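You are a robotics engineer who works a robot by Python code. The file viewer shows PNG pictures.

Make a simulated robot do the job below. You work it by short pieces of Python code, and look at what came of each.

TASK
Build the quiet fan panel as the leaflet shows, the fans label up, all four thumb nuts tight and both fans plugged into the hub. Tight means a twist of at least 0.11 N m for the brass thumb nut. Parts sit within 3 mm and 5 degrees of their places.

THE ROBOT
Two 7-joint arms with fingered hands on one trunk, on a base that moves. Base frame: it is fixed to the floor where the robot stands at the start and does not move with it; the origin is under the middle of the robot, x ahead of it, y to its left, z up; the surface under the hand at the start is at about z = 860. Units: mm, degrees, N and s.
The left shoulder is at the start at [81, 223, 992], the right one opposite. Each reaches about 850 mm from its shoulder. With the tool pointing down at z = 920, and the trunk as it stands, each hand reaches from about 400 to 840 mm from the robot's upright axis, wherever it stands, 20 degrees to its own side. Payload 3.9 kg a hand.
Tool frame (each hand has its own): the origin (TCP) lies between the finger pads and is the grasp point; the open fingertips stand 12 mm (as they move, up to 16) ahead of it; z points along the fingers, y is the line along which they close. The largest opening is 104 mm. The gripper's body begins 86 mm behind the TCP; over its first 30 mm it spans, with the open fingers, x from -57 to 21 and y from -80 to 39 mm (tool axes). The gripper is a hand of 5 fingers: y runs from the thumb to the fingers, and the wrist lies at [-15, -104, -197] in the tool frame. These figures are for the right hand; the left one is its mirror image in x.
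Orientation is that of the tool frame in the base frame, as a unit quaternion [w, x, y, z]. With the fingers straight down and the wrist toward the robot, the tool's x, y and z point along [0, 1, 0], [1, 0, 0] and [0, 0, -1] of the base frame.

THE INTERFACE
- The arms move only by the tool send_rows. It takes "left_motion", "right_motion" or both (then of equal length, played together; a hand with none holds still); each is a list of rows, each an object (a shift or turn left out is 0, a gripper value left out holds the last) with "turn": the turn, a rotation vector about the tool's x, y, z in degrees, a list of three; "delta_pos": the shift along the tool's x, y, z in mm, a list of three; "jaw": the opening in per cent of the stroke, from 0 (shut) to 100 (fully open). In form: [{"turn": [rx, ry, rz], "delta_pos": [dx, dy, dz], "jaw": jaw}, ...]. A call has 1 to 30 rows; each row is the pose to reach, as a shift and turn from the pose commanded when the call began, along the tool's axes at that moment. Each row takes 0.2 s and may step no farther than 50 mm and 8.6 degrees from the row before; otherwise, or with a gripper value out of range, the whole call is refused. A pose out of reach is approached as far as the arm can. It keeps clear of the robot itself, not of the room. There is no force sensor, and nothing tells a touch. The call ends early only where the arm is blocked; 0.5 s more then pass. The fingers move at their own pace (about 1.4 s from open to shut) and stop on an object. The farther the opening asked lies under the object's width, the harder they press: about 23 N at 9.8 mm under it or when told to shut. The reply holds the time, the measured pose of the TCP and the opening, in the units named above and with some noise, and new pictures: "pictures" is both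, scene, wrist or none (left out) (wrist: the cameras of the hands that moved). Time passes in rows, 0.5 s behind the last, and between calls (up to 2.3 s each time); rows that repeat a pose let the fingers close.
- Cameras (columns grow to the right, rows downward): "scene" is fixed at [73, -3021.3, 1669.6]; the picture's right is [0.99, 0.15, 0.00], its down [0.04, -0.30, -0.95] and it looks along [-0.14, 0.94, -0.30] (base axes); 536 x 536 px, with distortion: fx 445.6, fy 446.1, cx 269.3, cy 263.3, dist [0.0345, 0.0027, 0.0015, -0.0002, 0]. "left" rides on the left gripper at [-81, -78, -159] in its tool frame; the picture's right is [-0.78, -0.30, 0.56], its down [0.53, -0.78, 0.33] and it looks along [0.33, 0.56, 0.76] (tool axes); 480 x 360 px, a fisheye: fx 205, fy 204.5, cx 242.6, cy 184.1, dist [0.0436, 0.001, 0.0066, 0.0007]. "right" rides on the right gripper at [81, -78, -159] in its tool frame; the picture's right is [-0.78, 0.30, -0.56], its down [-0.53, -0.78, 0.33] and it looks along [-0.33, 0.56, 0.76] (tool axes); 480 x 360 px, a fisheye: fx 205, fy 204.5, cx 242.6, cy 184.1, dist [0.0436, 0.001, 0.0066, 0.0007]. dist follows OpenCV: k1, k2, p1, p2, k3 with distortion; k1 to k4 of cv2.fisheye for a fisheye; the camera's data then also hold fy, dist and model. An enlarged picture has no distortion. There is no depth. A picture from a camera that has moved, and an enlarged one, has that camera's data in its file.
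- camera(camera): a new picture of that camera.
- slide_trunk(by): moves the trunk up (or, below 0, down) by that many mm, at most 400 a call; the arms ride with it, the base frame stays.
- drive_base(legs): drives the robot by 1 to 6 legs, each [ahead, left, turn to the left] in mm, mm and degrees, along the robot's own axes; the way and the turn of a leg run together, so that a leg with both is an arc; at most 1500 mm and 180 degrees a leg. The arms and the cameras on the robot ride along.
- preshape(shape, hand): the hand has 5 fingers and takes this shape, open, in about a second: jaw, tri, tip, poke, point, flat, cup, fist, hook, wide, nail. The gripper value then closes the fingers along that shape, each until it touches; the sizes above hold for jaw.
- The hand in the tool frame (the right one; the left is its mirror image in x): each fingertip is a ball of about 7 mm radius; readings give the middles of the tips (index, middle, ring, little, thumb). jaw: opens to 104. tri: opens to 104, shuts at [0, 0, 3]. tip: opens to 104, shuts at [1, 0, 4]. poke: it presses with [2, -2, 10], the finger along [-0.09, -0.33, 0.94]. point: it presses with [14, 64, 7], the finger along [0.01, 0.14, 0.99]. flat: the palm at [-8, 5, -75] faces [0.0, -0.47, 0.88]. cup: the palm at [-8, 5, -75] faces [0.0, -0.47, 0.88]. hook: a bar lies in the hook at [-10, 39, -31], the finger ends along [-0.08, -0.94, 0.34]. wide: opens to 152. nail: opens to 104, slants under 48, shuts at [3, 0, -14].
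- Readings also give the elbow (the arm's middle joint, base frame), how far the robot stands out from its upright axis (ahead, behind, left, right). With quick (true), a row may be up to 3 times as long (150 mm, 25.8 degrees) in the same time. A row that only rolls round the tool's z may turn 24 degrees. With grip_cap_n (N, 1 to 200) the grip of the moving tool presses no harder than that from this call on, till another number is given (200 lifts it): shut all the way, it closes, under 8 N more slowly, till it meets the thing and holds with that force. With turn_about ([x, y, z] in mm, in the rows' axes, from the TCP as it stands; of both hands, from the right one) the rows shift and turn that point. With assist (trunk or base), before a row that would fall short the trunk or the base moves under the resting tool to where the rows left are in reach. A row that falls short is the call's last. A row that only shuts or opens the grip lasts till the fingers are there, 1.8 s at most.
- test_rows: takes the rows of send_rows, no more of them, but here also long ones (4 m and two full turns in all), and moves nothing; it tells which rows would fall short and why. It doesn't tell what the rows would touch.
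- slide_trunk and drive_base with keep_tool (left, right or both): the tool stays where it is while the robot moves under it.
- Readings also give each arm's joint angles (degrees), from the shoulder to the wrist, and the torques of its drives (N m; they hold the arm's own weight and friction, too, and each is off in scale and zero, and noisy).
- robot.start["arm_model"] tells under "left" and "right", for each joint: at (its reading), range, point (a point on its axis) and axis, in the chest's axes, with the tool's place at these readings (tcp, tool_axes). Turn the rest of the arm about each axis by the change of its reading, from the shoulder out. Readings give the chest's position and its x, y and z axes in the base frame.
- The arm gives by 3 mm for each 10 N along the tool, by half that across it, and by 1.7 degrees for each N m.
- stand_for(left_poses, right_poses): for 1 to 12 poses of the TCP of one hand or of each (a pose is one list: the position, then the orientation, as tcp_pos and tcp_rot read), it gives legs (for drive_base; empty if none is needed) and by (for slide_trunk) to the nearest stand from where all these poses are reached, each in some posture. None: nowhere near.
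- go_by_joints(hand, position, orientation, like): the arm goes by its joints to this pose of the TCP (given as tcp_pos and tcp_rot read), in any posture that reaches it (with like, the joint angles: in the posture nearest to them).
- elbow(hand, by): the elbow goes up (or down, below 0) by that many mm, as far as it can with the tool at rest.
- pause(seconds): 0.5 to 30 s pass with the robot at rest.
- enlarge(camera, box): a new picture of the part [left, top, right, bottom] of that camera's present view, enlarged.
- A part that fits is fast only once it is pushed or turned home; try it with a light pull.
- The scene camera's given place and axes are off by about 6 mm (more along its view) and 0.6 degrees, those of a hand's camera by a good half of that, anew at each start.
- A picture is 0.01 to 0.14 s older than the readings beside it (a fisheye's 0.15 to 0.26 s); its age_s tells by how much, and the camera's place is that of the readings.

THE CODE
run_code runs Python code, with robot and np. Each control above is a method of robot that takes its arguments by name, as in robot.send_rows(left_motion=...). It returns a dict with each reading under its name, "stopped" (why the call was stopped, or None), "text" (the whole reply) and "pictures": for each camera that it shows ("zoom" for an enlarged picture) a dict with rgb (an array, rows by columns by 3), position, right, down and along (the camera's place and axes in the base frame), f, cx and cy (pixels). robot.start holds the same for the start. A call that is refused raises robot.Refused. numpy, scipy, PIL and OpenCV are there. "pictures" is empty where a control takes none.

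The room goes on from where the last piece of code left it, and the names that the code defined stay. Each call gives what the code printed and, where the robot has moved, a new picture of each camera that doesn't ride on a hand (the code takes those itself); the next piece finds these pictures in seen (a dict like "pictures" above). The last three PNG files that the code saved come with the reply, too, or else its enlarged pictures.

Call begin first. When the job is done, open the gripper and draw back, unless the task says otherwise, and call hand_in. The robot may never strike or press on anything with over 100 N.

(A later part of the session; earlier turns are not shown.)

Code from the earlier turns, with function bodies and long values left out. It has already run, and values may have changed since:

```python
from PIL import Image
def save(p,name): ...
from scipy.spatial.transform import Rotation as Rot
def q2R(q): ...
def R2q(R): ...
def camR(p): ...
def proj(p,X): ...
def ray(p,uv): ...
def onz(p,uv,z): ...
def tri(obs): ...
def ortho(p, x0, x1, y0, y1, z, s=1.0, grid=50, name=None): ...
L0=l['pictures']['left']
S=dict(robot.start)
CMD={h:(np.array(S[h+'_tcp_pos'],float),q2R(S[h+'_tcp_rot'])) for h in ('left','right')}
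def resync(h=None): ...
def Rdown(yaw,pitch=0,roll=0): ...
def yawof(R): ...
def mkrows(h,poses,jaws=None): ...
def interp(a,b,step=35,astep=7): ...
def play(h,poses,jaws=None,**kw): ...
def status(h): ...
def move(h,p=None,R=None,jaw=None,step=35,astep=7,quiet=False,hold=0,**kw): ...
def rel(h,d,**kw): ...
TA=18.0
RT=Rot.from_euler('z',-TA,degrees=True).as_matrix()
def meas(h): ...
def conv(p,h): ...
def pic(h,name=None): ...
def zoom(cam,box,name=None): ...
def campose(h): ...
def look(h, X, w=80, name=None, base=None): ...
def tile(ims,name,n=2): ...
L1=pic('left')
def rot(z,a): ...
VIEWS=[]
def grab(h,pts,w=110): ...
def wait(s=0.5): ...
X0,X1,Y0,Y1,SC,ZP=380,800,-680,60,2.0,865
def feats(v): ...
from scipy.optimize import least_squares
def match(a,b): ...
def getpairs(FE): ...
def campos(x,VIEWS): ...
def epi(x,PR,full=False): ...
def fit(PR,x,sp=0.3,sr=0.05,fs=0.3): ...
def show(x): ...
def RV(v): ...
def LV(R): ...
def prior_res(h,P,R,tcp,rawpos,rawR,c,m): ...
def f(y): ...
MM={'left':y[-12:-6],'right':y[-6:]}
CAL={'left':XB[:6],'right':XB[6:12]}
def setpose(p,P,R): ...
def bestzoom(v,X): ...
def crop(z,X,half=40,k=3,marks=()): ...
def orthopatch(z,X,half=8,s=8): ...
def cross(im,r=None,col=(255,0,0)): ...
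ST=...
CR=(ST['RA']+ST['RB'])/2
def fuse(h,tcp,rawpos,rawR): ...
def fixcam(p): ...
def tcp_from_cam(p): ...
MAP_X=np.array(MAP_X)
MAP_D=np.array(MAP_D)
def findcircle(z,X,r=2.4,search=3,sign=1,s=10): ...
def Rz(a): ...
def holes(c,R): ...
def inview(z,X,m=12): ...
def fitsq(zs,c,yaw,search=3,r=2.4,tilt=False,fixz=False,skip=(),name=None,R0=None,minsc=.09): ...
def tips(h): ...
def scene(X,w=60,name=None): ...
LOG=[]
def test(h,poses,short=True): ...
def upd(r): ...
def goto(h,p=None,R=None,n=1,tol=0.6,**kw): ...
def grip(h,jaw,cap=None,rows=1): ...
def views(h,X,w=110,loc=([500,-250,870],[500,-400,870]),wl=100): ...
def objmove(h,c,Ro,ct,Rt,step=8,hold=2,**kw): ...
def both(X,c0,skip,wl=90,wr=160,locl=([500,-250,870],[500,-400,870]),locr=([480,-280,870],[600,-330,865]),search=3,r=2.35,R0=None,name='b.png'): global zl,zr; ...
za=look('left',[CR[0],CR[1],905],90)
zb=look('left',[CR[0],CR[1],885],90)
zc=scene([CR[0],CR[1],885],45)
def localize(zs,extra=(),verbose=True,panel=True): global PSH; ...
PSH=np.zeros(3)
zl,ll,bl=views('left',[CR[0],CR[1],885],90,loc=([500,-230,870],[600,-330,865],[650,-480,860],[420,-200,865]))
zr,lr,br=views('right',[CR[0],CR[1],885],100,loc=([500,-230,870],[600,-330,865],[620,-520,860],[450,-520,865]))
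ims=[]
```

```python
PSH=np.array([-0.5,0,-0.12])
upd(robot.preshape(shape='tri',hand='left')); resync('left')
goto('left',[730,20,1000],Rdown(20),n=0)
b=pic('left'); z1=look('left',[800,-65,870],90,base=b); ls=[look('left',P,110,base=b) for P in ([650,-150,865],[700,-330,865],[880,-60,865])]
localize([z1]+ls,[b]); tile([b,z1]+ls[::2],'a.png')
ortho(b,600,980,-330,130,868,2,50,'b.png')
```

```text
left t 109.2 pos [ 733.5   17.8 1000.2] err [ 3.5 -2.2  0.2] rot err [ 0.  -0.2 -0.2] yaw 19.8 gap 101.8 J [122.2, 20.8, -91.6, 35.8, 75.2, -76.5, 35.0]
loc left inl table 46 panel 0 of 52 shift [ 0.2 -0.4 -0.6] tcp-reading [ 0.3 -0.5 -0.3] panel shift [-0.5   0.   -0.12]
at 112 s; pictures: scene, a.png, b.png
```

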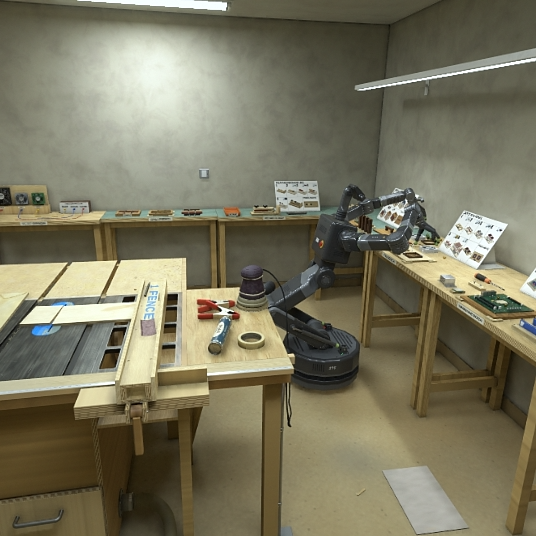

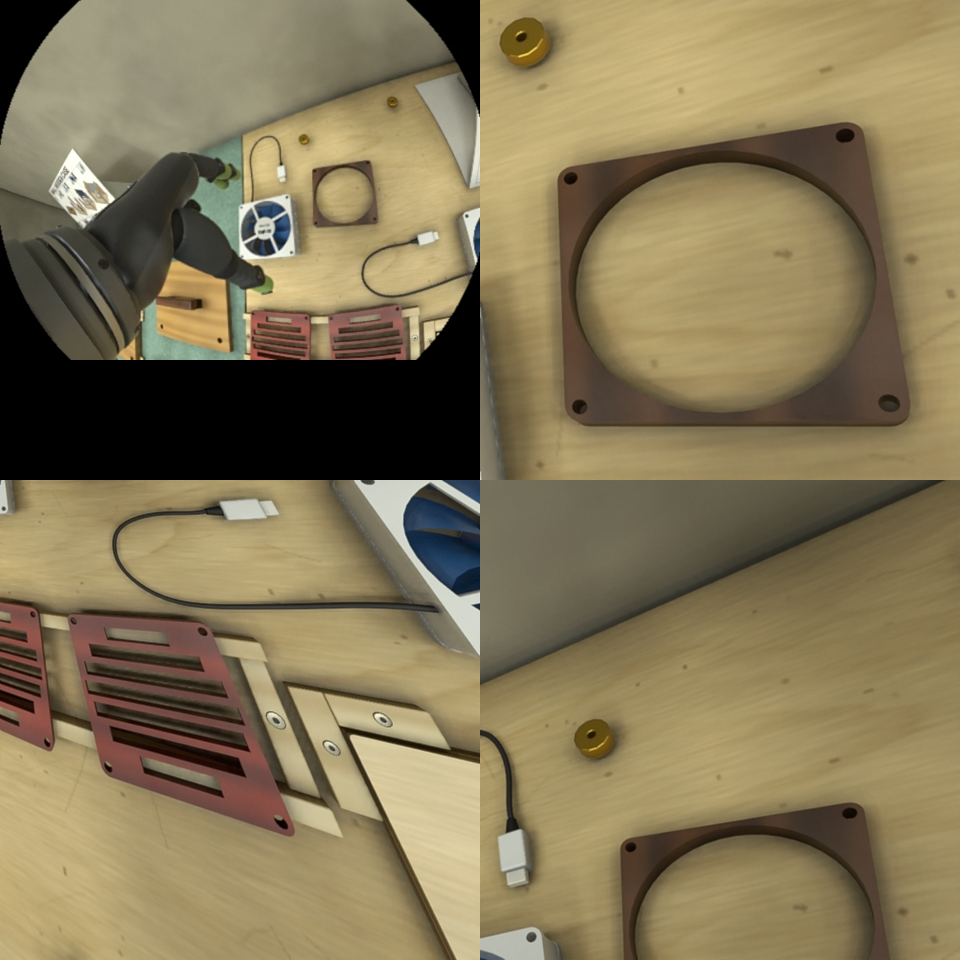

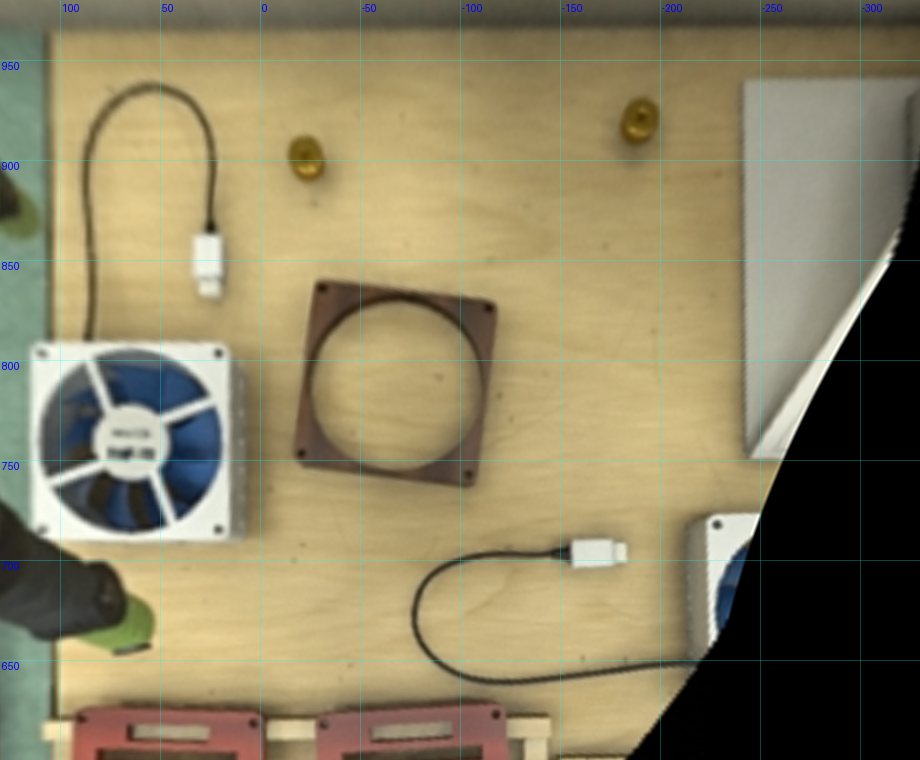

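```python
c,yw,_=fitsq([z1],[787.5,-67.5,870.5],-7,fixz=True,search=4)
G2=c.copy(); gy=yw
test('left',[([c[0],c[1],930],Rdown(gy)),([c[0],c[1],870],Rdown(gy)),([c[0],c[1],960],Rdown(gy)),([498,-258,960],Rdown(0)),([498,-258,884],Rdown(0))])
Image.new('RGB',(8,8)).save('a.png')
```

```text
c [787.61 -68.48 870.5 ] yaw -7.16 normal [0. 0.] res [0.1  0.07 0.12 0.02]
left hand would fall short: row 1, 2, 3 (row 1: joint 4 at its end (1 is at the shoulder); short by 42.0 mm and 9.0 degrees; another posture of the arm reaches the last pose; with assist the robot looks for a place from which the rows are in reach)
at 114 s; pictures: scene, a.png
```

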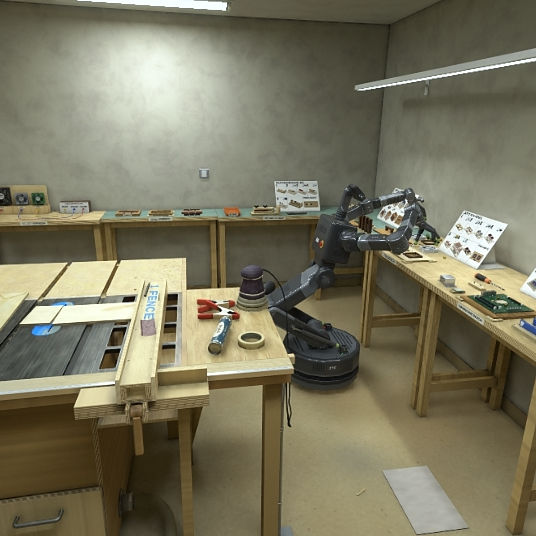

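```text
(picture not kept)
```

```python
def elbows(): print('elbows',np.round(RT@S['left_elbow']),np.round(RT@S['right_elbow']),'base',np.round(RT@np.r_[S['robot x, y, heading'][:2],0],1)[:2],round(S['robot x, y, heading'][2]-TA,1),'chest',np.round(RT@S['chest position']),S['trunk travel left (down, up)'])
def drive(a,l=0,t=0,**kw):
    r=upd(robot.drive_base(legs=[[a,l,t]],**kw)); 
    if r['stopped']: print('STOPPED',r['stopped'])
    wait(0.5); resync(); elbows(); return r
def tiny(): Image.new('RGB',(8,8)).save('t.png')
elbows()
goto('left',[690,-50,1000],Rdown(-7),n=0)
drive(90)
Rg=Rdown(gy,-0.9)
goto('left',[G2[0],G2[1],905],Rg,step=25)
b=pic('left'); z1=look('left',G2,150,base=b); ls=[look('left',P,110,base=b) for P in ([720,-150,865],)]
localize([z1]+ls,[b]); tile([b,z1],'a.png')
c,yw,_=fitsq([z1],G2,gy,fixz=True,search=4,skip=[(0,3)]); print(tips('left'))
```

```text
elbows [ 346.   57. 1106.] [ 196. -772. 1072.] base [ -31.4 -264.2] 0.2 chest [  11. -265. 1014.] [-130.0, 262.0]
left t 117.6 pos [689.9 -48.9 999.7] err [-0.1  1.1 -0.3] rot err [0.2 0.4 0. ] yaw -7.0 gap 101.8 J [120.5, 29.1, -84.5, 56.6, 81.9, -75.6, 21.6]
elbows [ 421.  101. 1095.] [ 286. -772. 1073.] base [  57.3 -264.8] 0.1 chest [ 101. -265. 1013.] [-136.0, 255.0]
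left t 123.7 pos [786.9 -70.  906.2] err [-0.7 -1.5  1.2] rot err [-0.   0.   0.1] yaw -7.0 gap 101.8 J [113.0, 31.6, -88.0, 66.2, 76.0, -66.2, 30.5]
loc left inl table 11 panel 0 of 11 shift [ 0.6 -0.1  0. ] tcp-reading [ 0.7 -0.1  0. ] panel shift [-0.5   0.   -0.12]
c [787.71 -68.57 870.5 ] yaw -7.18 normal [0. 0.] res [0.13 0.09 0.19]
[[843.2 -85.  904.3]
 [847.3 -67.8 903.5]
 [780.4 -44.1 961. ]
 [781.9 -33.  968.6]
 [727.1 -61.9 903.4]]
at 126 s; pictures: scene, a.png
```

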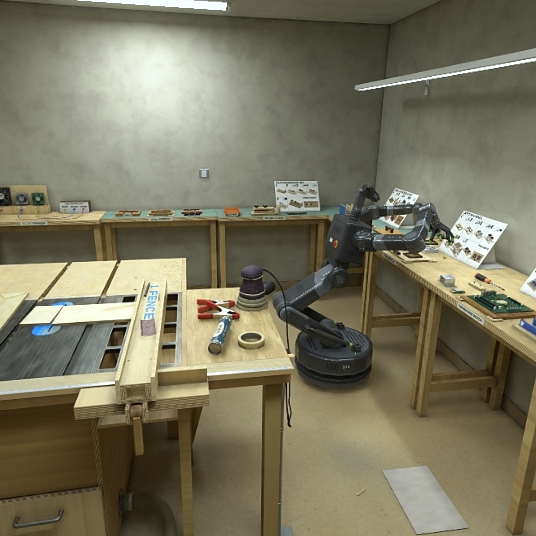

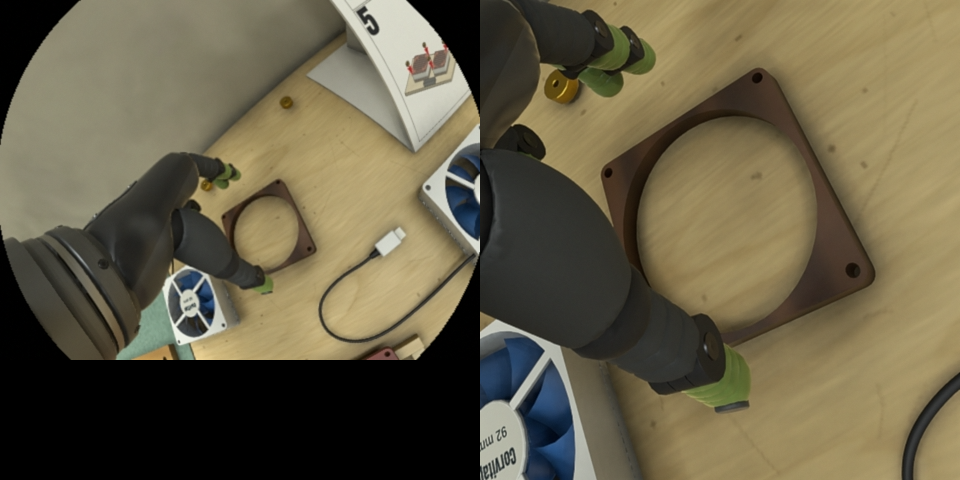

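```python
zp=look('left',[703,-170,865],60,base=b); setpose(zp,z1['position'],camR(z1)); PLUGV=[zp]
ortho(zp,680,730,-200,-135,870,10,5,'b.png')
goto('left',[c[0]+.4,c[1],885],Rg,step=10,n=0)
pm=meas('left')[0]; rel('left',np.array([c[0]+.3,c[1],871.0])-pm,step=5,hold=2); print(tips('left'))
grip('left',0,12); print(S['left_fingertips'])
rel('left',[0,0,25],step=7); print(S['left_fingertips'])
z1=look('left',G2+[0,0,25],170); tile([zp,z1],'a.png',2)
```

```text
left t 129.5 pos [788.5 -68.1 885.6] err [0.4 0.5 0.6] rot err [ 0.3 -0.2 -0.3] yaw -7.5 gap 101.8 J [110.9, 32.4, -88.1, 67.2, 74.9, -64.3, 30.8]
MSG: stopped in row 4 (left hand): the arm was blocked; the commanded pose is now the measured one
STOPPED stopped in row 4 (left hand): the arm was blocked; the commanded pose is now the measured one
left t 132.7 pos [789.7 -68.3 887.1] err [0. 0. 0.] rot err [0. 0. 0.] yaw -7.7 gap 101.8 J [112.7, 32.6, -91.0, 67.7, 76.2, -62.5, 31.3]
[[845.9 -83.9 885.9]
 [850.1 -66.8 885.3]
 [782.7 -42.7 941.9]
 [784.2 -31.7 949.6]
 [730.  -59.5 883.4]]
left t 136.9 pos [789.7 -67.8 887.3] err [0.  0.5 0.2] rot err [-0.1  0.1 -0. ] yaw -7.7 gap 0.1 J [112.7, 32.5, -90.9, 67.5, 76.2, -62.6, 31.1]
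[[-8.1, 2.7, 4.4], [8.3, 4.4, 4.1], [24.9, -8.8, -54.9], [36.1, -8.5, -62.5], [0.2, -6.6, 3.5]]
left t 138.6 pos [789.8 -67.8 911.7] err [ 0.1  0.5 -0.4] rot err [-0.1  0.1 -0. ] yaw -7.7 gap 0.1 J [114.5, 31.8, -89.5, 65.7, 77.5, -65.1, 29.3]
[[-8.9, 1.8, 3.8], [8.9, 2.3, 2.9], [24.5, -5.4, -65.6], [36.7, -5.7, -70.4], [-0.1, -4.1, 2.1]]
at 140 s; pictures: scene, b.png, a.png
```

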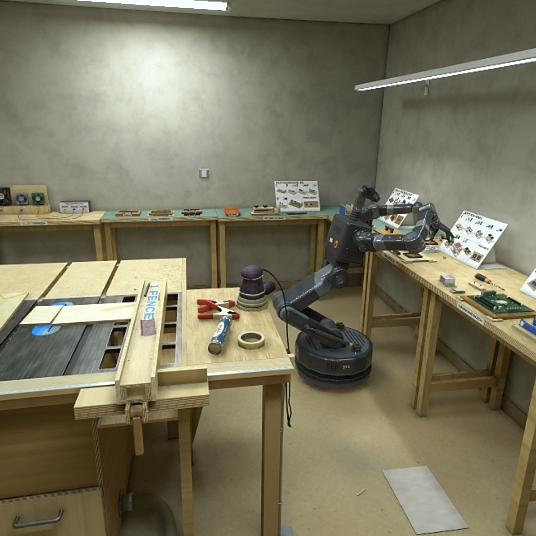

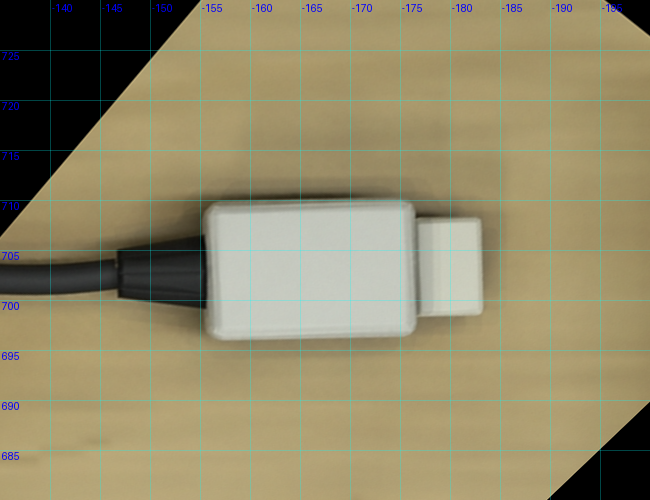

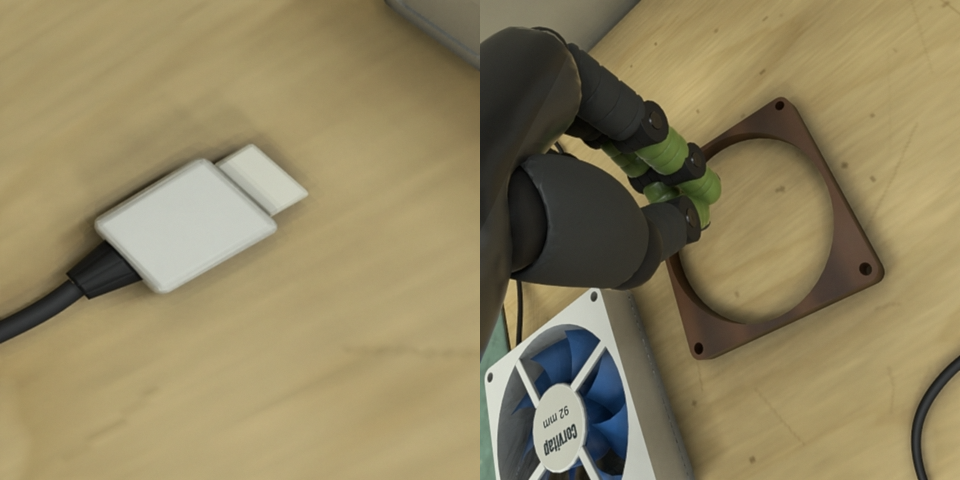

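```python
class Halt(Exception): pass
_play=play
def play(h,poses,jaws=None,allow=False,**kw):
    r=_play(h,poses,jaws,**kw)
    if r['stopped'] and not allow: status(h); raise Halt(r['stopped'])
    return r
for t in LOG[-5:]: print([s for s in t.split('\n') if s.startswith(('left_joint tor','left_elbow','left_tcp_pos','trunk','time'))])
grip('left',100)
b=pic('left'); z1=look('left',G2,150,base=b); ls=[look('left',P,110,base=b) for P in ([720,-150,865],)]
localize([z1]+ls,[b])
c,yw,_=fitsq([z1],G2,gy,fixz=True,search=4,skip=[(0,3)]); print(tips('left')); elbows()
tile([z1,scene([650,-60,950],110)],'a.png')
```

```text
['time_s: 123.7', 'left_tcp_pos: [770.0, 176.6, 906.2]', 'left_joint torques: [17.87, -2.02, 5.77, -0.2, -0.24, 0.62, 0.11]', 'left_elbow: [366.8, 236.7, 1048.6]', 'trunk travel left (down, up): [-136.0, 255.0]']
['time_s: 129.5', 'left_tcp_pos: [771.0, 178.9, 885.6]', 'left_joint torques: [14.3, -0.65, 6.11, -0.01, -0.19, 0.69, 0.1]', 'left_elbow: [368.4, 241.5, 1042.2]', 'trunk travel left (down, up): [-136.0, 255.0]']
['time_s: 132.7', 'left_tcp_pos: [772.1, 179.1, 887.1]', 'left_joint torques: [17.79, -0.58, 5.98, -0.31, -0.29, 0.5, 0.13]', 'left_elbow: [366.1, 241.1, 1047.7]', 'trunk travel left (down, up): [-133.0, 259.0]']
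['time_s: 136.9', 'left_tcp_pos: [772.0, 179.5, 887.3]', 'left_joint torques: [17.38, -1.19, 5.99, -0.04, -0.26, 0.6, 0.15]', 'left_elbow: [366.1, 241.1, 1047.7]', 'trunk travel left (down, up): [-133.0, 259.0]']
['time_s: 138.6', 'left_tcp_pos: [772.1, 179.6, 911.7]', 'left_joint torques: [18.04, -1.56, 5.8, 0.14, -0.28, 0.61, 0.17]', 'left_elbow: [365.4, 237.9, 1059.7]', 'trunk travel left (down, up): [-133.0, 259.0]']
left t 147.1 pos [789.8 -67.7 911.7] err [ 0.1  0.6 -0.4] rot err [-0.1  0.1 -0. ] yaw -7.7 gap 97.3 J [114.5, 31.8, -89.5, 65.7, 77.5, -65.1, 29.3]
loc left inl table 12 panel 0 of 14 shift [ 0.3 -0.  -0. ] tcp-reading [0.6 0.3 0.2] panel shift [-0.5   0.   -0.12]
c [787.72 -68.6  870.5 ] yaw -7.17 normal [0. 0.] res [0.11 0.06 0.13]
[[846.  -84.3 910.2]
 [849.4 -67.4 909.2]
 [784.8 -42.7 966.9]
 [785.  -31.4 974.4]
 [730.3 -59.6 908.8]]
elbows [ 421.  113. 1060.] [ 289. -769. 1072.] base [  57.3 -264.8] 0.1 chest [ 101. -265. 1010.] [-133.0, 259.0]
at 151 s; pictures: scene, a.png
```

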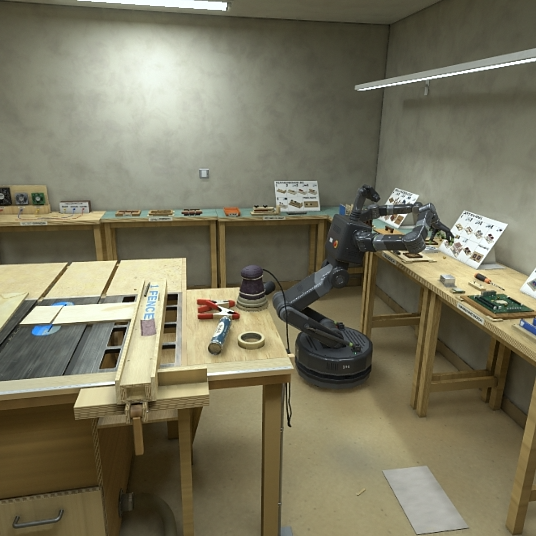

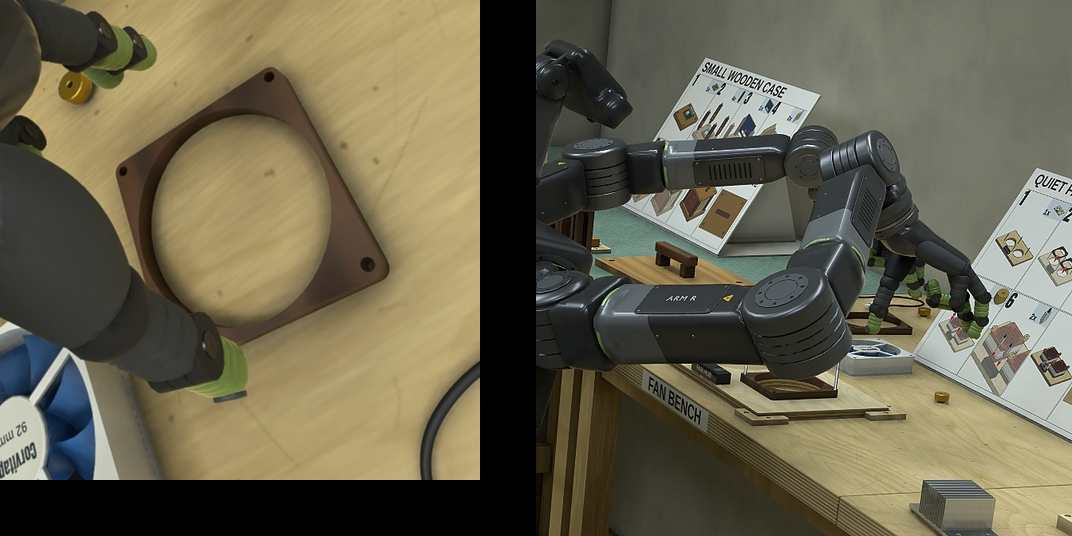

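```python
def tq(h): return np.array(S[h+'_joint torques'])
goto('left',[c[0]+.4,c[1],882],Rg,step=8,n=1); print(tq('left'))
for k in range(5):
    pm=meas('left')[0]
    if pm[2]<872.3: break
    rel('left',[0,0,-min(3,pm[2]-871.8)],step=1.5,hold=1); print(tq('left'),tips('left')[[0,1,4],2],S['chest position'])
tile([look('left',G2,170),scene([787,-68,870],30)],'a.png')
```

```text
MSG: stopped in row 4 (left hand): the arm was blocked; the commanded pose is now the measured one
STOPPED stopped in row 4 (left hand): the arm was blocked; the commanded pose is now the measured one
left t 155.8 pos [791.2 -70.1 905.9] err [0. 0. 0.] rot err [0. 0. 0.] yaw -7.5 gap 97.3 J [116.5, 32.1, -94.1, 67.2, 78.7, -62.1, 31.6]
Traceback (most recent call last):
  File "code40", line 3, in <module>
    goto('left',[c[0]+.4,c[1],882],Rg,step=8,n=1); print(tq('left'))
    ~~~~^^^^^^^^^^^^^^^^^^^^^^^^^^^^^^^^^^^^^^^^^
  File "code25", line 6, in goto
    r=move(h,p,R,quiet=True,**kw)
  File "code5", line 49, in move
    r=play(h,ps,[jaw]*len(ps),**kw)
  File "code39", line 6, in play
    if r['stopped'] and not allow: status(h); raise Halt(r['stopped'])
                                              ^^^^^^^^^^^^^^^^^^^^^^^^
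Halt: stopped in row 4 (left hand): the arm was blocked; the commanded pose is now the measured one
at 156 s; pictures: scene
```

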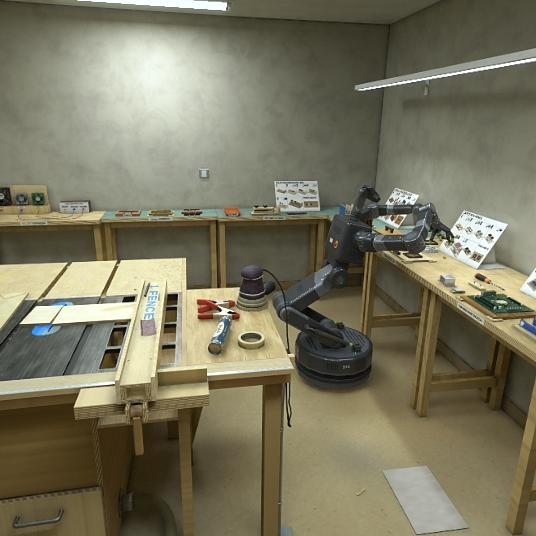

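```python
elbows()
b=pic('right'); 
z1=scene([430,130,960],50); z2=look('right',[430,130,950],90,base=b)
o=ortho(L1,300,700,50,500,900,1.2,50)
tile([z1,z2,b,np.asarray(o)],'a.png')
v=VIEWS[10]['base']; save(v,'b.png')
```

```text
elbows [ 419.  113. 1061.] [ 288. -771. 1070.] base [  57.3 -264.9] 0.0 chest [ 103. -264. 1008.] [-131.0, 260.0]
at 160 s; pictures: a.png, b.png
```

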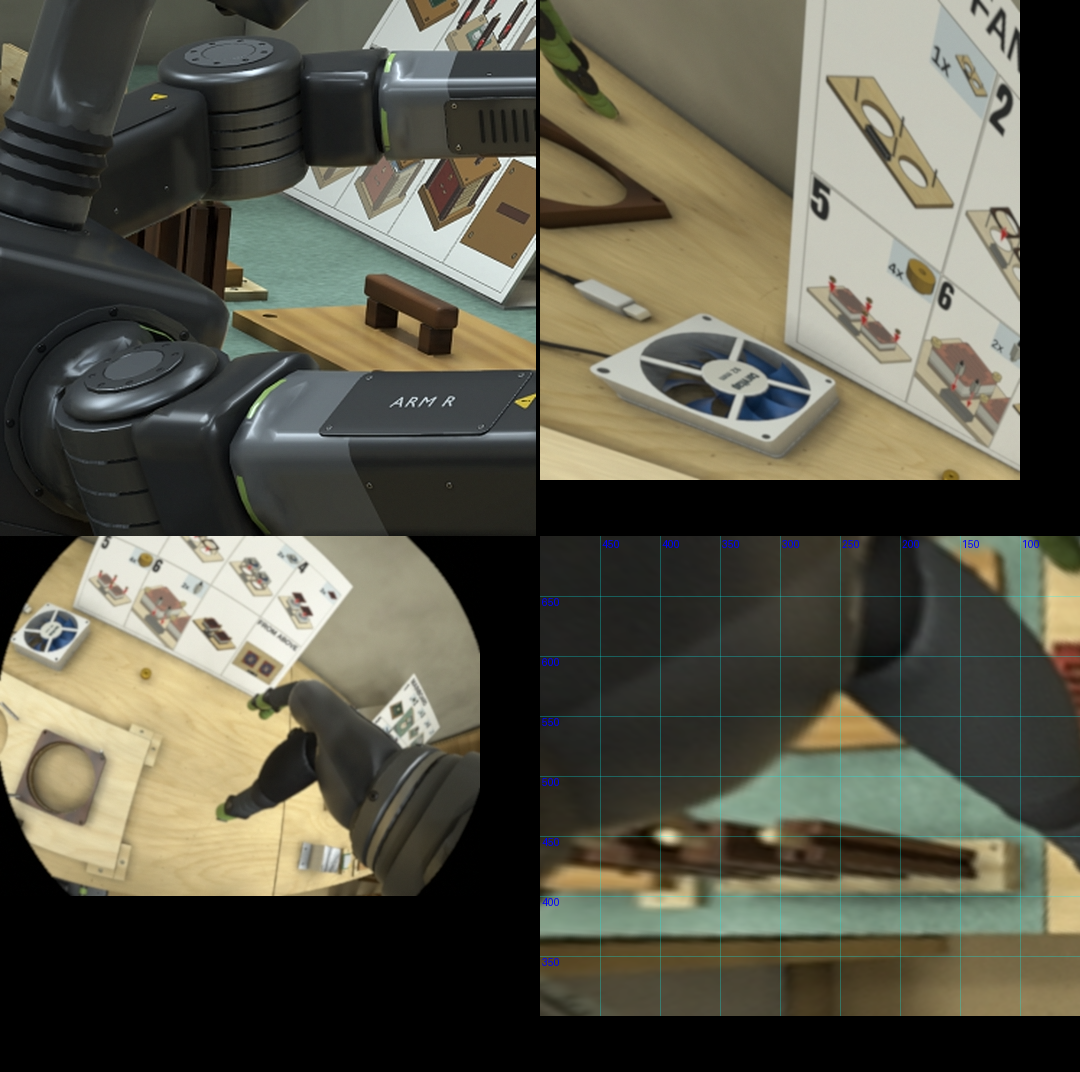

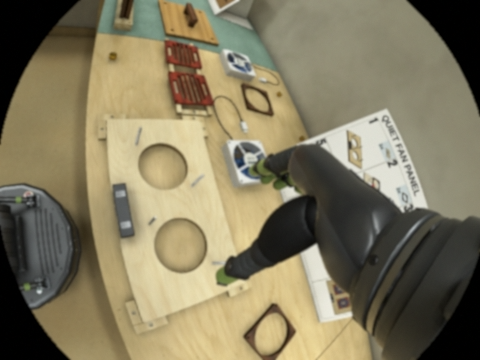

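```python
resync(); rel('left',[0,0,50],step=15)
r=upd(robot.slide_trunk(by=90)); resync(); elbows(); status('left'); status('right')
r=upd(robot.elbow(hand='left',by=60)); resync(); elbows(); status('left')
z1=scene([430,200,930],40)
tile([z1],'a.png',1)
```

```text
left t 162.8 pos [790.5 -68.1 953.8] err [-0.7  2.  -2.1] rot err [-0.   0.3 -0.2] yaw -7.6 gap 97.3 J [119.8, 30.3, -91.1, 62.9, 81.2, -67.1, 27.6]
elbows [ 416.   43. 1112.] [ 291. -756. 1127.] base [  57.3 -264.8] 0.1 chest [  67. -265. 1104.] [-221.0, 170.0]
left t 164.8 pos [ 792.5  -69.4 1043.6] err [0. 0. 0.] rot err [0. 0. 0.] yaw -7.6 gap 97.3 J [95.7, 18.2, -51.2, 47.4, 51.6, -78.8, 12.9]
right t 164.8 pos [ 570.6 -564.4 1086.6] err [0. 0. 0.] rot err [0. 0. 0.] yaw -9.6 gap 95.9 J [102.5, 57.5, -62.7, 106.2, -109.1, 99.4, -128.8]
elbows [ 405.   69. 1169.] [ 291. -756. 1127.] base [  57.3 -264.8] 0.1 chest [  67. -266. 1102.] [-221.0, 170.0]
left t 166.5 pos [ 791.6  -70.  1044.8] err [0. 0. 0.] rot err [0. 0. 0.] yaw -7.6 gap 97.3 J [109.1, 22.9, -87.5, 47.8, 80.9, -66.0, 19.1]
at 168 s; pictures: scene, a.png
```

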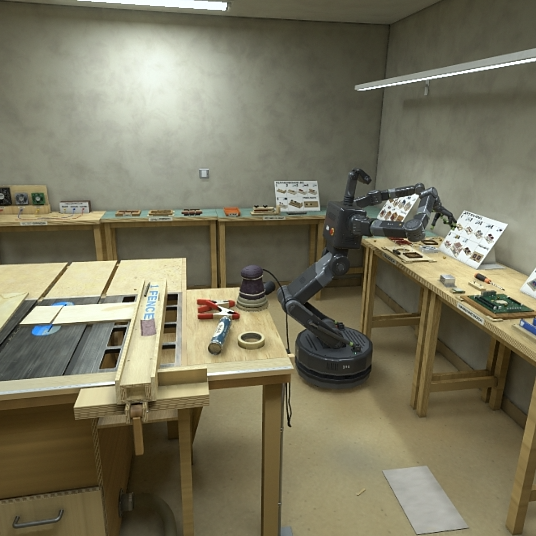

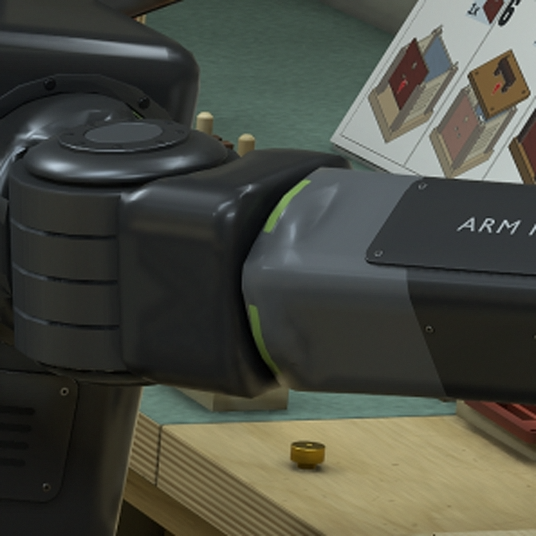

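```python
goto('left',[600,60,1120],Rdown(25,10),n=0); elbows()
b=pic('left'); z=look('left',[430,220,920],130,base=b); NB=(b,z)
tile([b,z,look('left',[430,220,920],130,base=b) if False else np.asarray(ortho(L0 if False else b,330,560,80,400,865,1.5,50))],'a.png',3)
```

```text
left t 171.9 pos [ 600.7   60.  1119.8] err [ 0.7  0.  -0.2] rot err [-0.4 -0.3  0.1] yaw 25.0 gap 97.3 J [123.9, 50.6, -88.4, 84.6, 82.3, -99.8, 55.9]
elbows [ 299.  196. 1204.] [ 289. -754. 1129.] base [  57.3 -264.8] 0.0 chest [  65. -266. 1105.] [-221.0, 170.0]
at 173 s; pictures: scene, a.png
```

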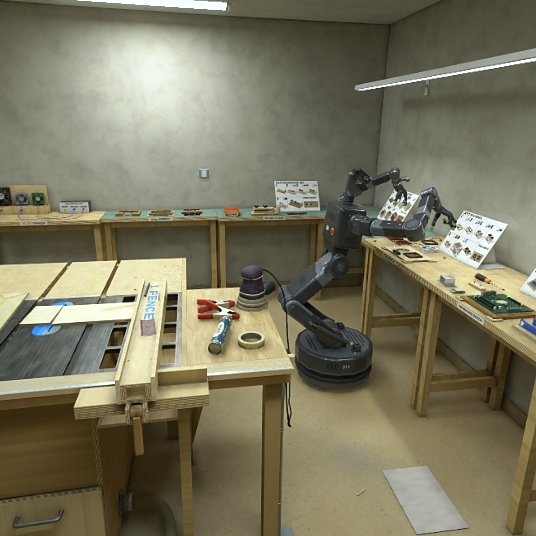

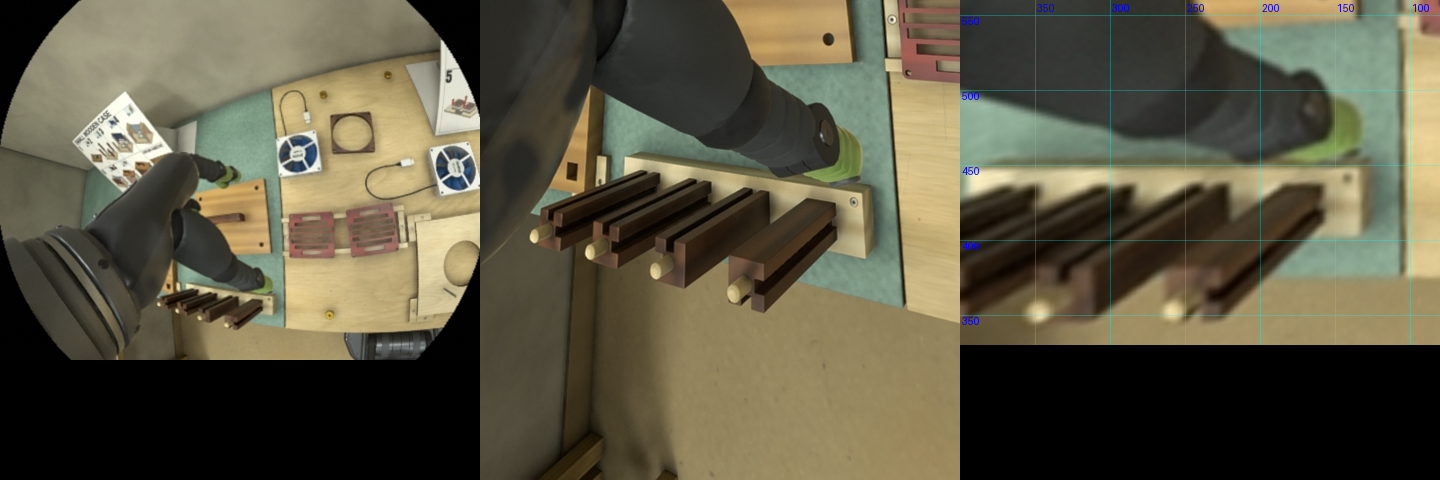

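```python
def status(h):
    p,R=meas(h); pc,Rc=CMD[h]
    print(h,'t',S['time_s'],'pos',p,'err',np.round(p-pc,1),np.round(Rot.from_matrix(R@Rc.T).as_rotvec(degrees=True),1),'yaw %.1f'%yawof(R),'gap',S[h+'_finger_gap'],'J',[int(j) for j in S[h+'_joint angles']],'elb',np.round(RT@S[h+'_elbow']).astype(int))
G2=np.array([787.7,-68.6,870.5])
goto('left',[770,-68,1000],Rg,n=0)
test('left',[([788,-68.6,930],Rg),([788,-68.6,870],Rg)])
goto('left',[788,-68.6,920],Rg,n=0,step=20)
tiny()
```

```text
left t 177.3 pos [ 770.2  -67.4 1000.5] err [0.2 0.6 0.5] [0.3 0.1 0.2] yaw -7.0 gap 97.3 J [104, 28, -87, 58, 76, -65, 26] elb [ 398   96 1148]
every row is in reach
left t 179.4 pos [787.4 -67.  918.9] err [-0.6  1.6 -1.1] [-0.2  0.1 -0.1] yaw -7.3 gap 97.3 J [98, 27, -90, 55, 75, -56, 25] elb [ 406   92 1106]
at 180 s; pictures: scene, t.png
```

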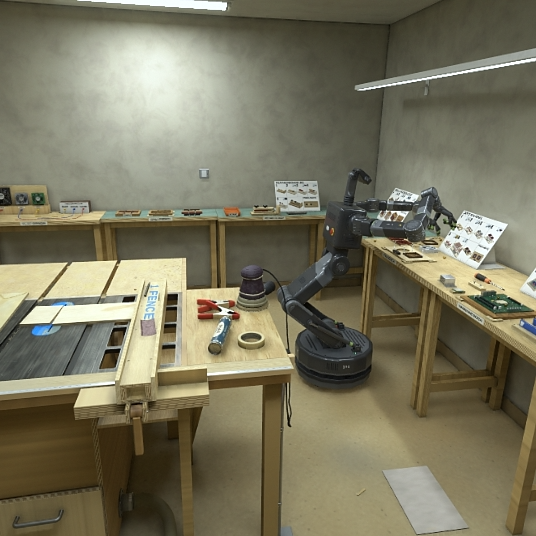

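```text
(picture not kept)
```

```python
z1=look('left',G2,150); c,yw,_=fitsq([z1],G2,gy,fixz=True,search=4,skip=[(0,3)])
assert np.linalg.norm(c-G2)<2
goto('left',[G2[0]+.4,G2[1],882],Rg,step=8,n=0)
pm=meas('left')[0]; rel('left',np.array([G2[0]+.3,G2[1],871.3])-pm,step=3,hold=2); print(tips('left')[[0,1,4]])
grip('left',0,12); print(S['left_fingertips'])
rel('left',[0,0,25],step=7); print(S['left_fingertips'])
z1=look('left',G2+[0,0,25],170); tile([z1],'a.png',1)
```

```text
c [788.24 -68.75 870.5 ] yaw -7.16 normal [0. 0.] res [0.09 0.08 0.12]
left t 184.9 pos [784.9 -69.9 880.9] err [-3.2 -1.3 -1.1] [ 0.3 -0.1 -0.1] yaw -7.3 gap 97.3 J [94, 26, -91, 54, 73, -52, 27] elb [ 405   83 1094]
left t 186.5 pos [790.6 -67.7 872.4] err [-0.6 -0.4  0. ] [ 0.3 -0.1 -0.1] yaw -7.3 gap 97.3 J [93, 25, -91, 52, 73, -51, 26] elb [ 403   82 1090]
[[846.8 -83.9 870.3]
 [850.1 -66.9 869.2]
 [731.  -60.1 870.2]]
left t 187.8 pos [790.5 -68.  872.6] err [-0.7 -0.7  0.2] [ 0.3 -0.1 -0.3] yaw -7.5 gap 92.2 J [93, 25, -91, 53, 73, -51, 26] elb [ 403   82 1090]
[[-8.8, 53.5, 3.9], [9.0, 49.9, 4.0], [24.5, -6.8, -55.2], [35.8, -7.9, -62.7], [0.1, -54.2, 2.5]]
left t 189.5 pos [788.8 -68.5 896.2] err [-2.4 -1.2 -1.2] [ 0.3 -0.1 -0.3] yaw -7.5 gap 88.9 J [95, 25, -90, 53, 74, -54, 25] elb [ 407   83 1099]
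[[-9.1, 51.4, 4.9], [8.0, 52.4, 4.3], [25.0, -4.8, -65.1], [36.9, -6.8, -70.3], [0.0, -49.6, 2.8]]
at 191 s; pictures: scene, a.png
```

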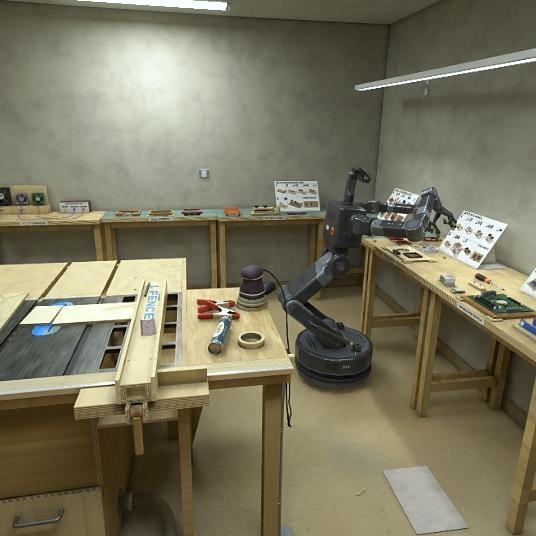

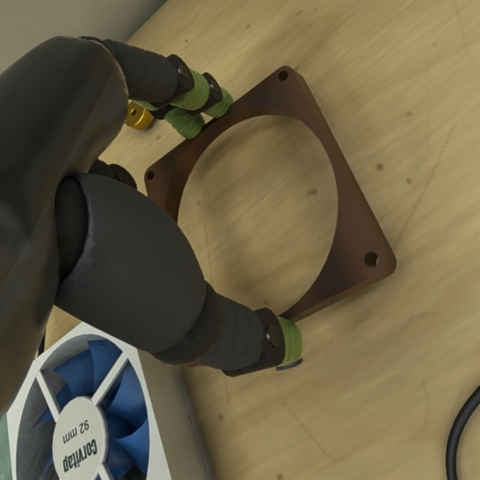

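```python
rel('left',[-10,0,85],step=20)
drive(-90)
def studs():
    out={}
    for k,X in ST.items():
        q=X[:2]-[498,-325]; out[k]=X+np.r_[PSH[:2]+np.radians(PSH[2])*np.array([-q[1],q[0]]),0]
    return out
def cen(s): 
    st=studs(); return (st[s+'A']+st[s+'B'])/2
goto('left',[cen('L')[0],cen('L')[1],955],Rdown(0.2,-0.9),n=0,step=30)
goto('right',[500,-480,1000],Rdown(30),n=0)
Xg=meas('left')[0]
LOCL=([480,-400,870],[600,-330,865],[600,-170,865]); LOCR=([500,-230,870],[600,-330,865],[480,-450,870])
c,yw,Ro=both(Xg,Xg+[0,0,-1],[(0,3)],wl=160,wr=100,locl=LOCL,locr=LOCR,search=4)
tile([zl,zr],'a.png')
```

```text
left t 194.2 pos [779.3 -67.3 981.5] err [-1.9 -0.  -0.9] [ 0.3 -0.1 -0.3] yaw -7.5 gap 88.7 J [103, 26, -89, 55, 77, -62, 24] elb [ 400   90 1140]
elbows [ 315.   87. 1141.] [ 203. -753. 1129.] base [ -29.1 -263. ] -0.1 chest [ -24. -265. 1104.] [-220.0, 171.0]
left t 200.5 pos [ 496.6 -259.6  951.2] err [-0.8 -1.5 -3.8] [ 0.2 -0.1 -0.1] yaw 0.1 gap 52.4 J [106, 20, -93, 102, 61, -83, 85] elb [ 322   51 1155]
right t 203.0 pos [ 499.3 -479.1 1000.5] err [-0.7  0.9  0.5] [ 0.2  0.1 -0.2] yaw 29.8 gap 95.9 J [88, 54, -61, 105, -100, 77, -161] elb [ 220 -744 1083]
loc left inl table 45 panel 32 of 113 shift [ 0.1 -0.2  0.1] tcp-reading [ 0.2 -0.3  0.3] panel shift [-0.48  0.05 -0.1 ]
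loc right inl table 30 panel 37 of 114 shift [-0.1  0.3 -0. ] tcp-reading [-0.2  0.3 -0.4] panel shift [-0.55 -0.26 -0.06]
c [ 497.72 -257.35  945.45] yaw 1.16 normal [0.83 0.86] res [0.]
at 210 s; pictures: scene, b.png, a.png
```

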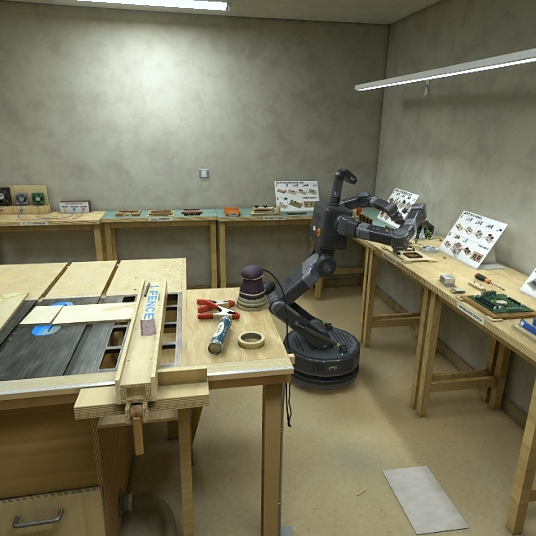

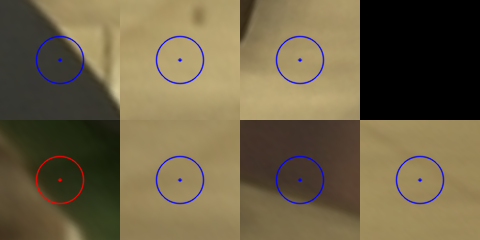

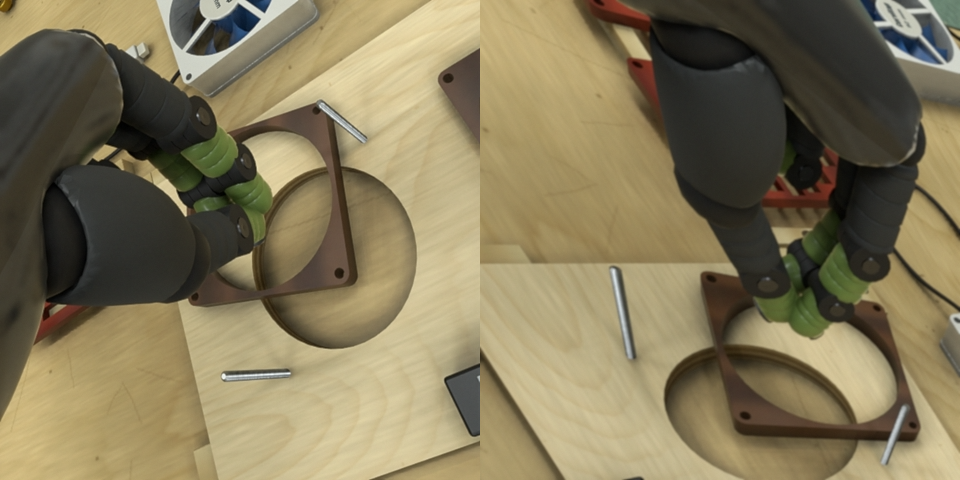

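```python
for a,b_ in (((318,110),(903-480,425)),((339,272),(745-480,415)),((193,296),(711-480,280))): print(tri([(zl,a),(zr,b_)]))
resync('left'); grip('left',100)
goto('left',[530,-170,980],Rdown(-10),n=0)
zl,ll,bl=views('left',[540,-235,880],110,loc=LOCL)
zr,lr,br=views('right',[540,-235,880],90,loc=LOCR)
ortho(zl,440,620,-320,-140,882.4,4,10,'a.png')
```

```text
(array([ 553.76966465, -289.86231894,  891.02405648]), array([2.04, 2.04]))
(array([ 483.01168261, -263.52004374,  882.12433487]), array([0.14, 0.14]))
(array([ 509.46086305, -176.6759647 ,  873.11111932]), array([0.3, 0.3]))
left t 217.1 pos [ 496.8 -259.4  951.2] err [0. 0. 0.] [0. 0. 0.] yaw 0.1 gap 96.8 J [106, 20, -93, 102, 61, -83, 85] elb [ 326   54 1156]
left t 218.8 pos [ 529.8 -169.3  984.3] err [-0.2  0.7  4.3] [-0.1  0.4  0.3] yaw -9.7 gap 96.8 J [107, 35, -91, 100, 69, -73, 59] elb [ 289  134 1162]
loc left inl table 138 panel 38 of 347 shift [-0.1  0.4  0.4] tcp-reading [-0.   0.6  0.8] panel shift [-0.41  0.08 -0.14]
loc right inl table 17 panel 45 of 179 shift [-0.   0.2  0.1] tcp-reading [-0.1 -0.1 -0.2] panel shift [-0.61 -0.94  0.02]
at 226 s; pictures: scene, a.png
```

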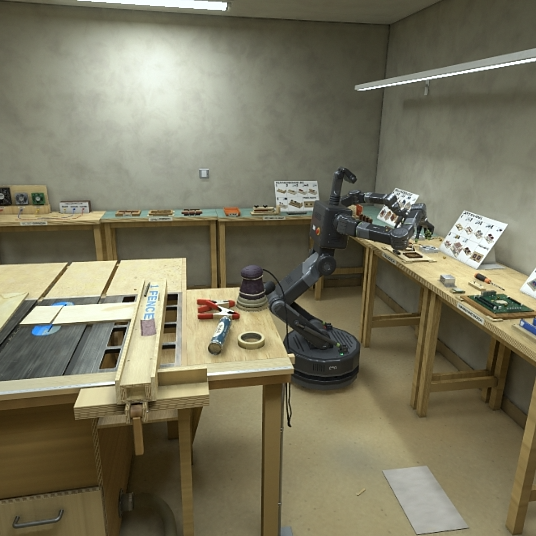

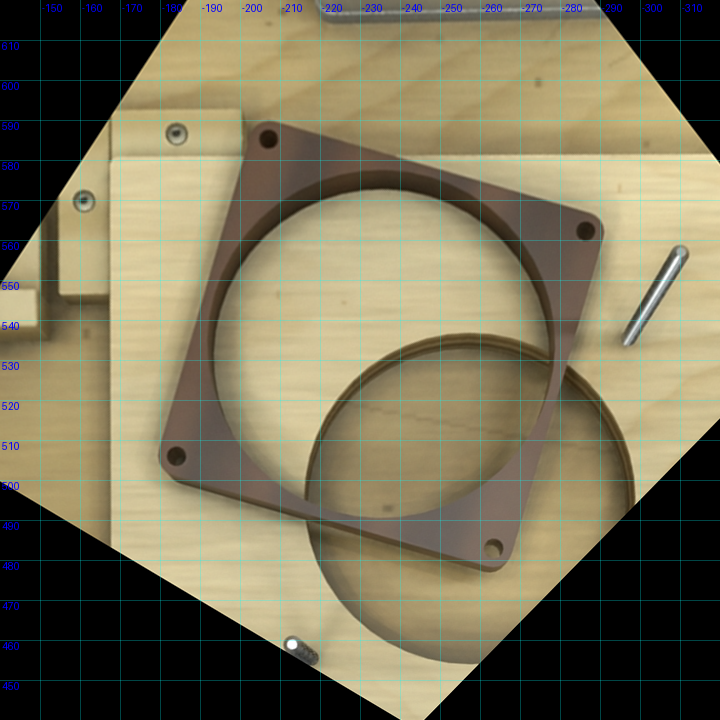

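```python
c,yw,_=fitsq([zl,zr],[534,-235,882.4],-16,search=4)
G2=c.copy(); Rg=Rdown(yw,-0.9)
goto('left',[G2[0]+.3,G2[1],935],Rg,n=0)
goto('left',[G2[0]+.3,G2[1],893],Rg,step=8,n=1)
b=pic('left'); z1=look('left',G2,150,base=b); c,yw,_=fitsq([z1],G2,yw,fixz=True,search=4,skip=[(0,3)])
print(tips('left')[[0,1,4]],tcp_from_cam(z1)[0])
tile([z1,look('right',G2,80)],'a.png')
```

```text
c [ 534.3  -235.39  881.34] yaw -16.09 normal [0. 0.] res [0.35 0.24 0.16 0.41 0.03 0.33 0.35 0.29]
left t 229.0 pos [ 537.2 -235.4  935.5] err [ 2.6 -0.   0.5] [-0.  -0.3  0. ] yaw -16.1 gap 96.8 J [101, 26, -92, 97, 62, -68, 61] elb [ 312   88 1134]
left t 232.0 pos [ 534.  -235.3  892.7] err [-0.6  0.1 -0.3] [ 0.2 -0.1  0.2] yaw -15.9 gap 96.8 J [99, 26, -95, 98, 58, -65, 64] elb [ 315   87 1113]
c [ 534.64 -234.58  881.34] yaw -16.23 normal [0. 0.] res [0.34 0.24 0.32]
[[ 588.  -259.4  890.9]
 [ 592.3 -243.2  889.7]
 [ 476.5 -219.   890.2]] [ 533.78606398 -235.30117434  893.01244918]
at 235 s; pictures: scene, a.png
```

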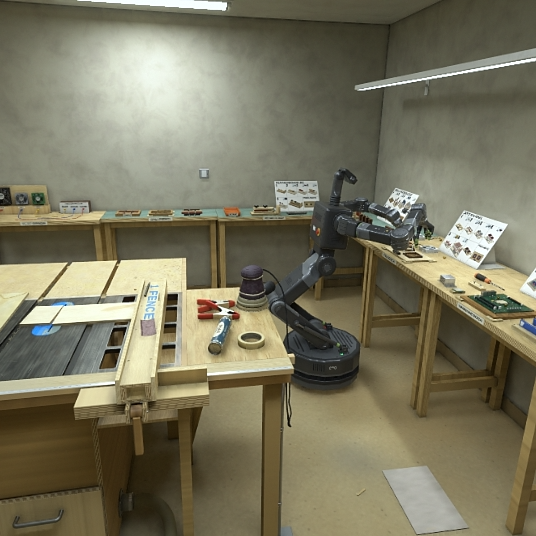

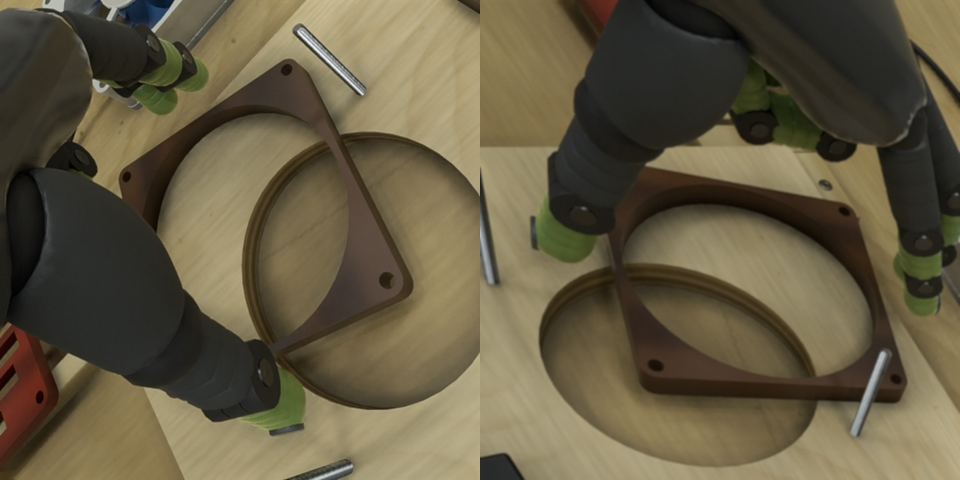

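```python
pm=meas('left')[0]; move('left',CMD['left'][0]+np.array([G2[0]+.2,G2[1],881.5])-pm,Rdown(-16.1,-0.4),step=2.5,hold=2); print(tips('left')[[0,1,4]])
grip('left',0,12,rows=3); print(S['left_fingertips'],tips('left')[[0,1,4]])
rel('left',[0,0,15],step=4,hold=1); print(S['left_fingertips'])
tile([look('left',G2+[0,0,15],160),look('right',G2+[0,0,15],80)],'a.png')
```

```text
left t 238.2 pos [ 534.7 -235.4  882.2] err [-0.4  0.1  0.4] [ 0.2 -0.5  0.2] yaw -15.9 gap 96.7 J [98, 26, -96, 98, 57, -65, 64] elb [ 315   89 1108]
[[ 588.7 -259.5  880.3]
 [ 593.  -243.3  879.2]
 [ 477.2 -219.1  879.7]]
left t 239.9 pos [ 534.6 -235.3  882.7] err [-0.5  0.2  0.9] [ 0.2 -0.5  0.2] yaw -15.9 gap 84.5 J [98, 26, -96, 97, 57, -65, 64] elb [ 319   87 1111]
[[-8.7, 50.5, 3.9], [9.1, 51.8, 3.9], [24.4, -7.4, -60.0], [34.7, -8.2, -64.7], [0.1, -50.3, 2.9]] [[ 580.8 -257.5  879.5]
 [ 587.  -240.7  879.6]
 [ 486.3 -221.4  879.1]]
left t 241.6 pos [ 533.  -235.1  896.6] err [-2.1  0.4 -0.2] [ 0.1 -0.6  0.2] yaw -15.9 gap 84.6 J [99, 26, -95, 98, 58, -66, 63] elb [ 318   91 1115]
[[-8.7, 50.5, 3.9], [9.1, 51.8, 3.9], [24.9, -5.4, -64.7], [37.8, -6.2, -70.9], [0.1, -50.3, 2.9]]
at 244 s; pictures: scene, a.png
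```

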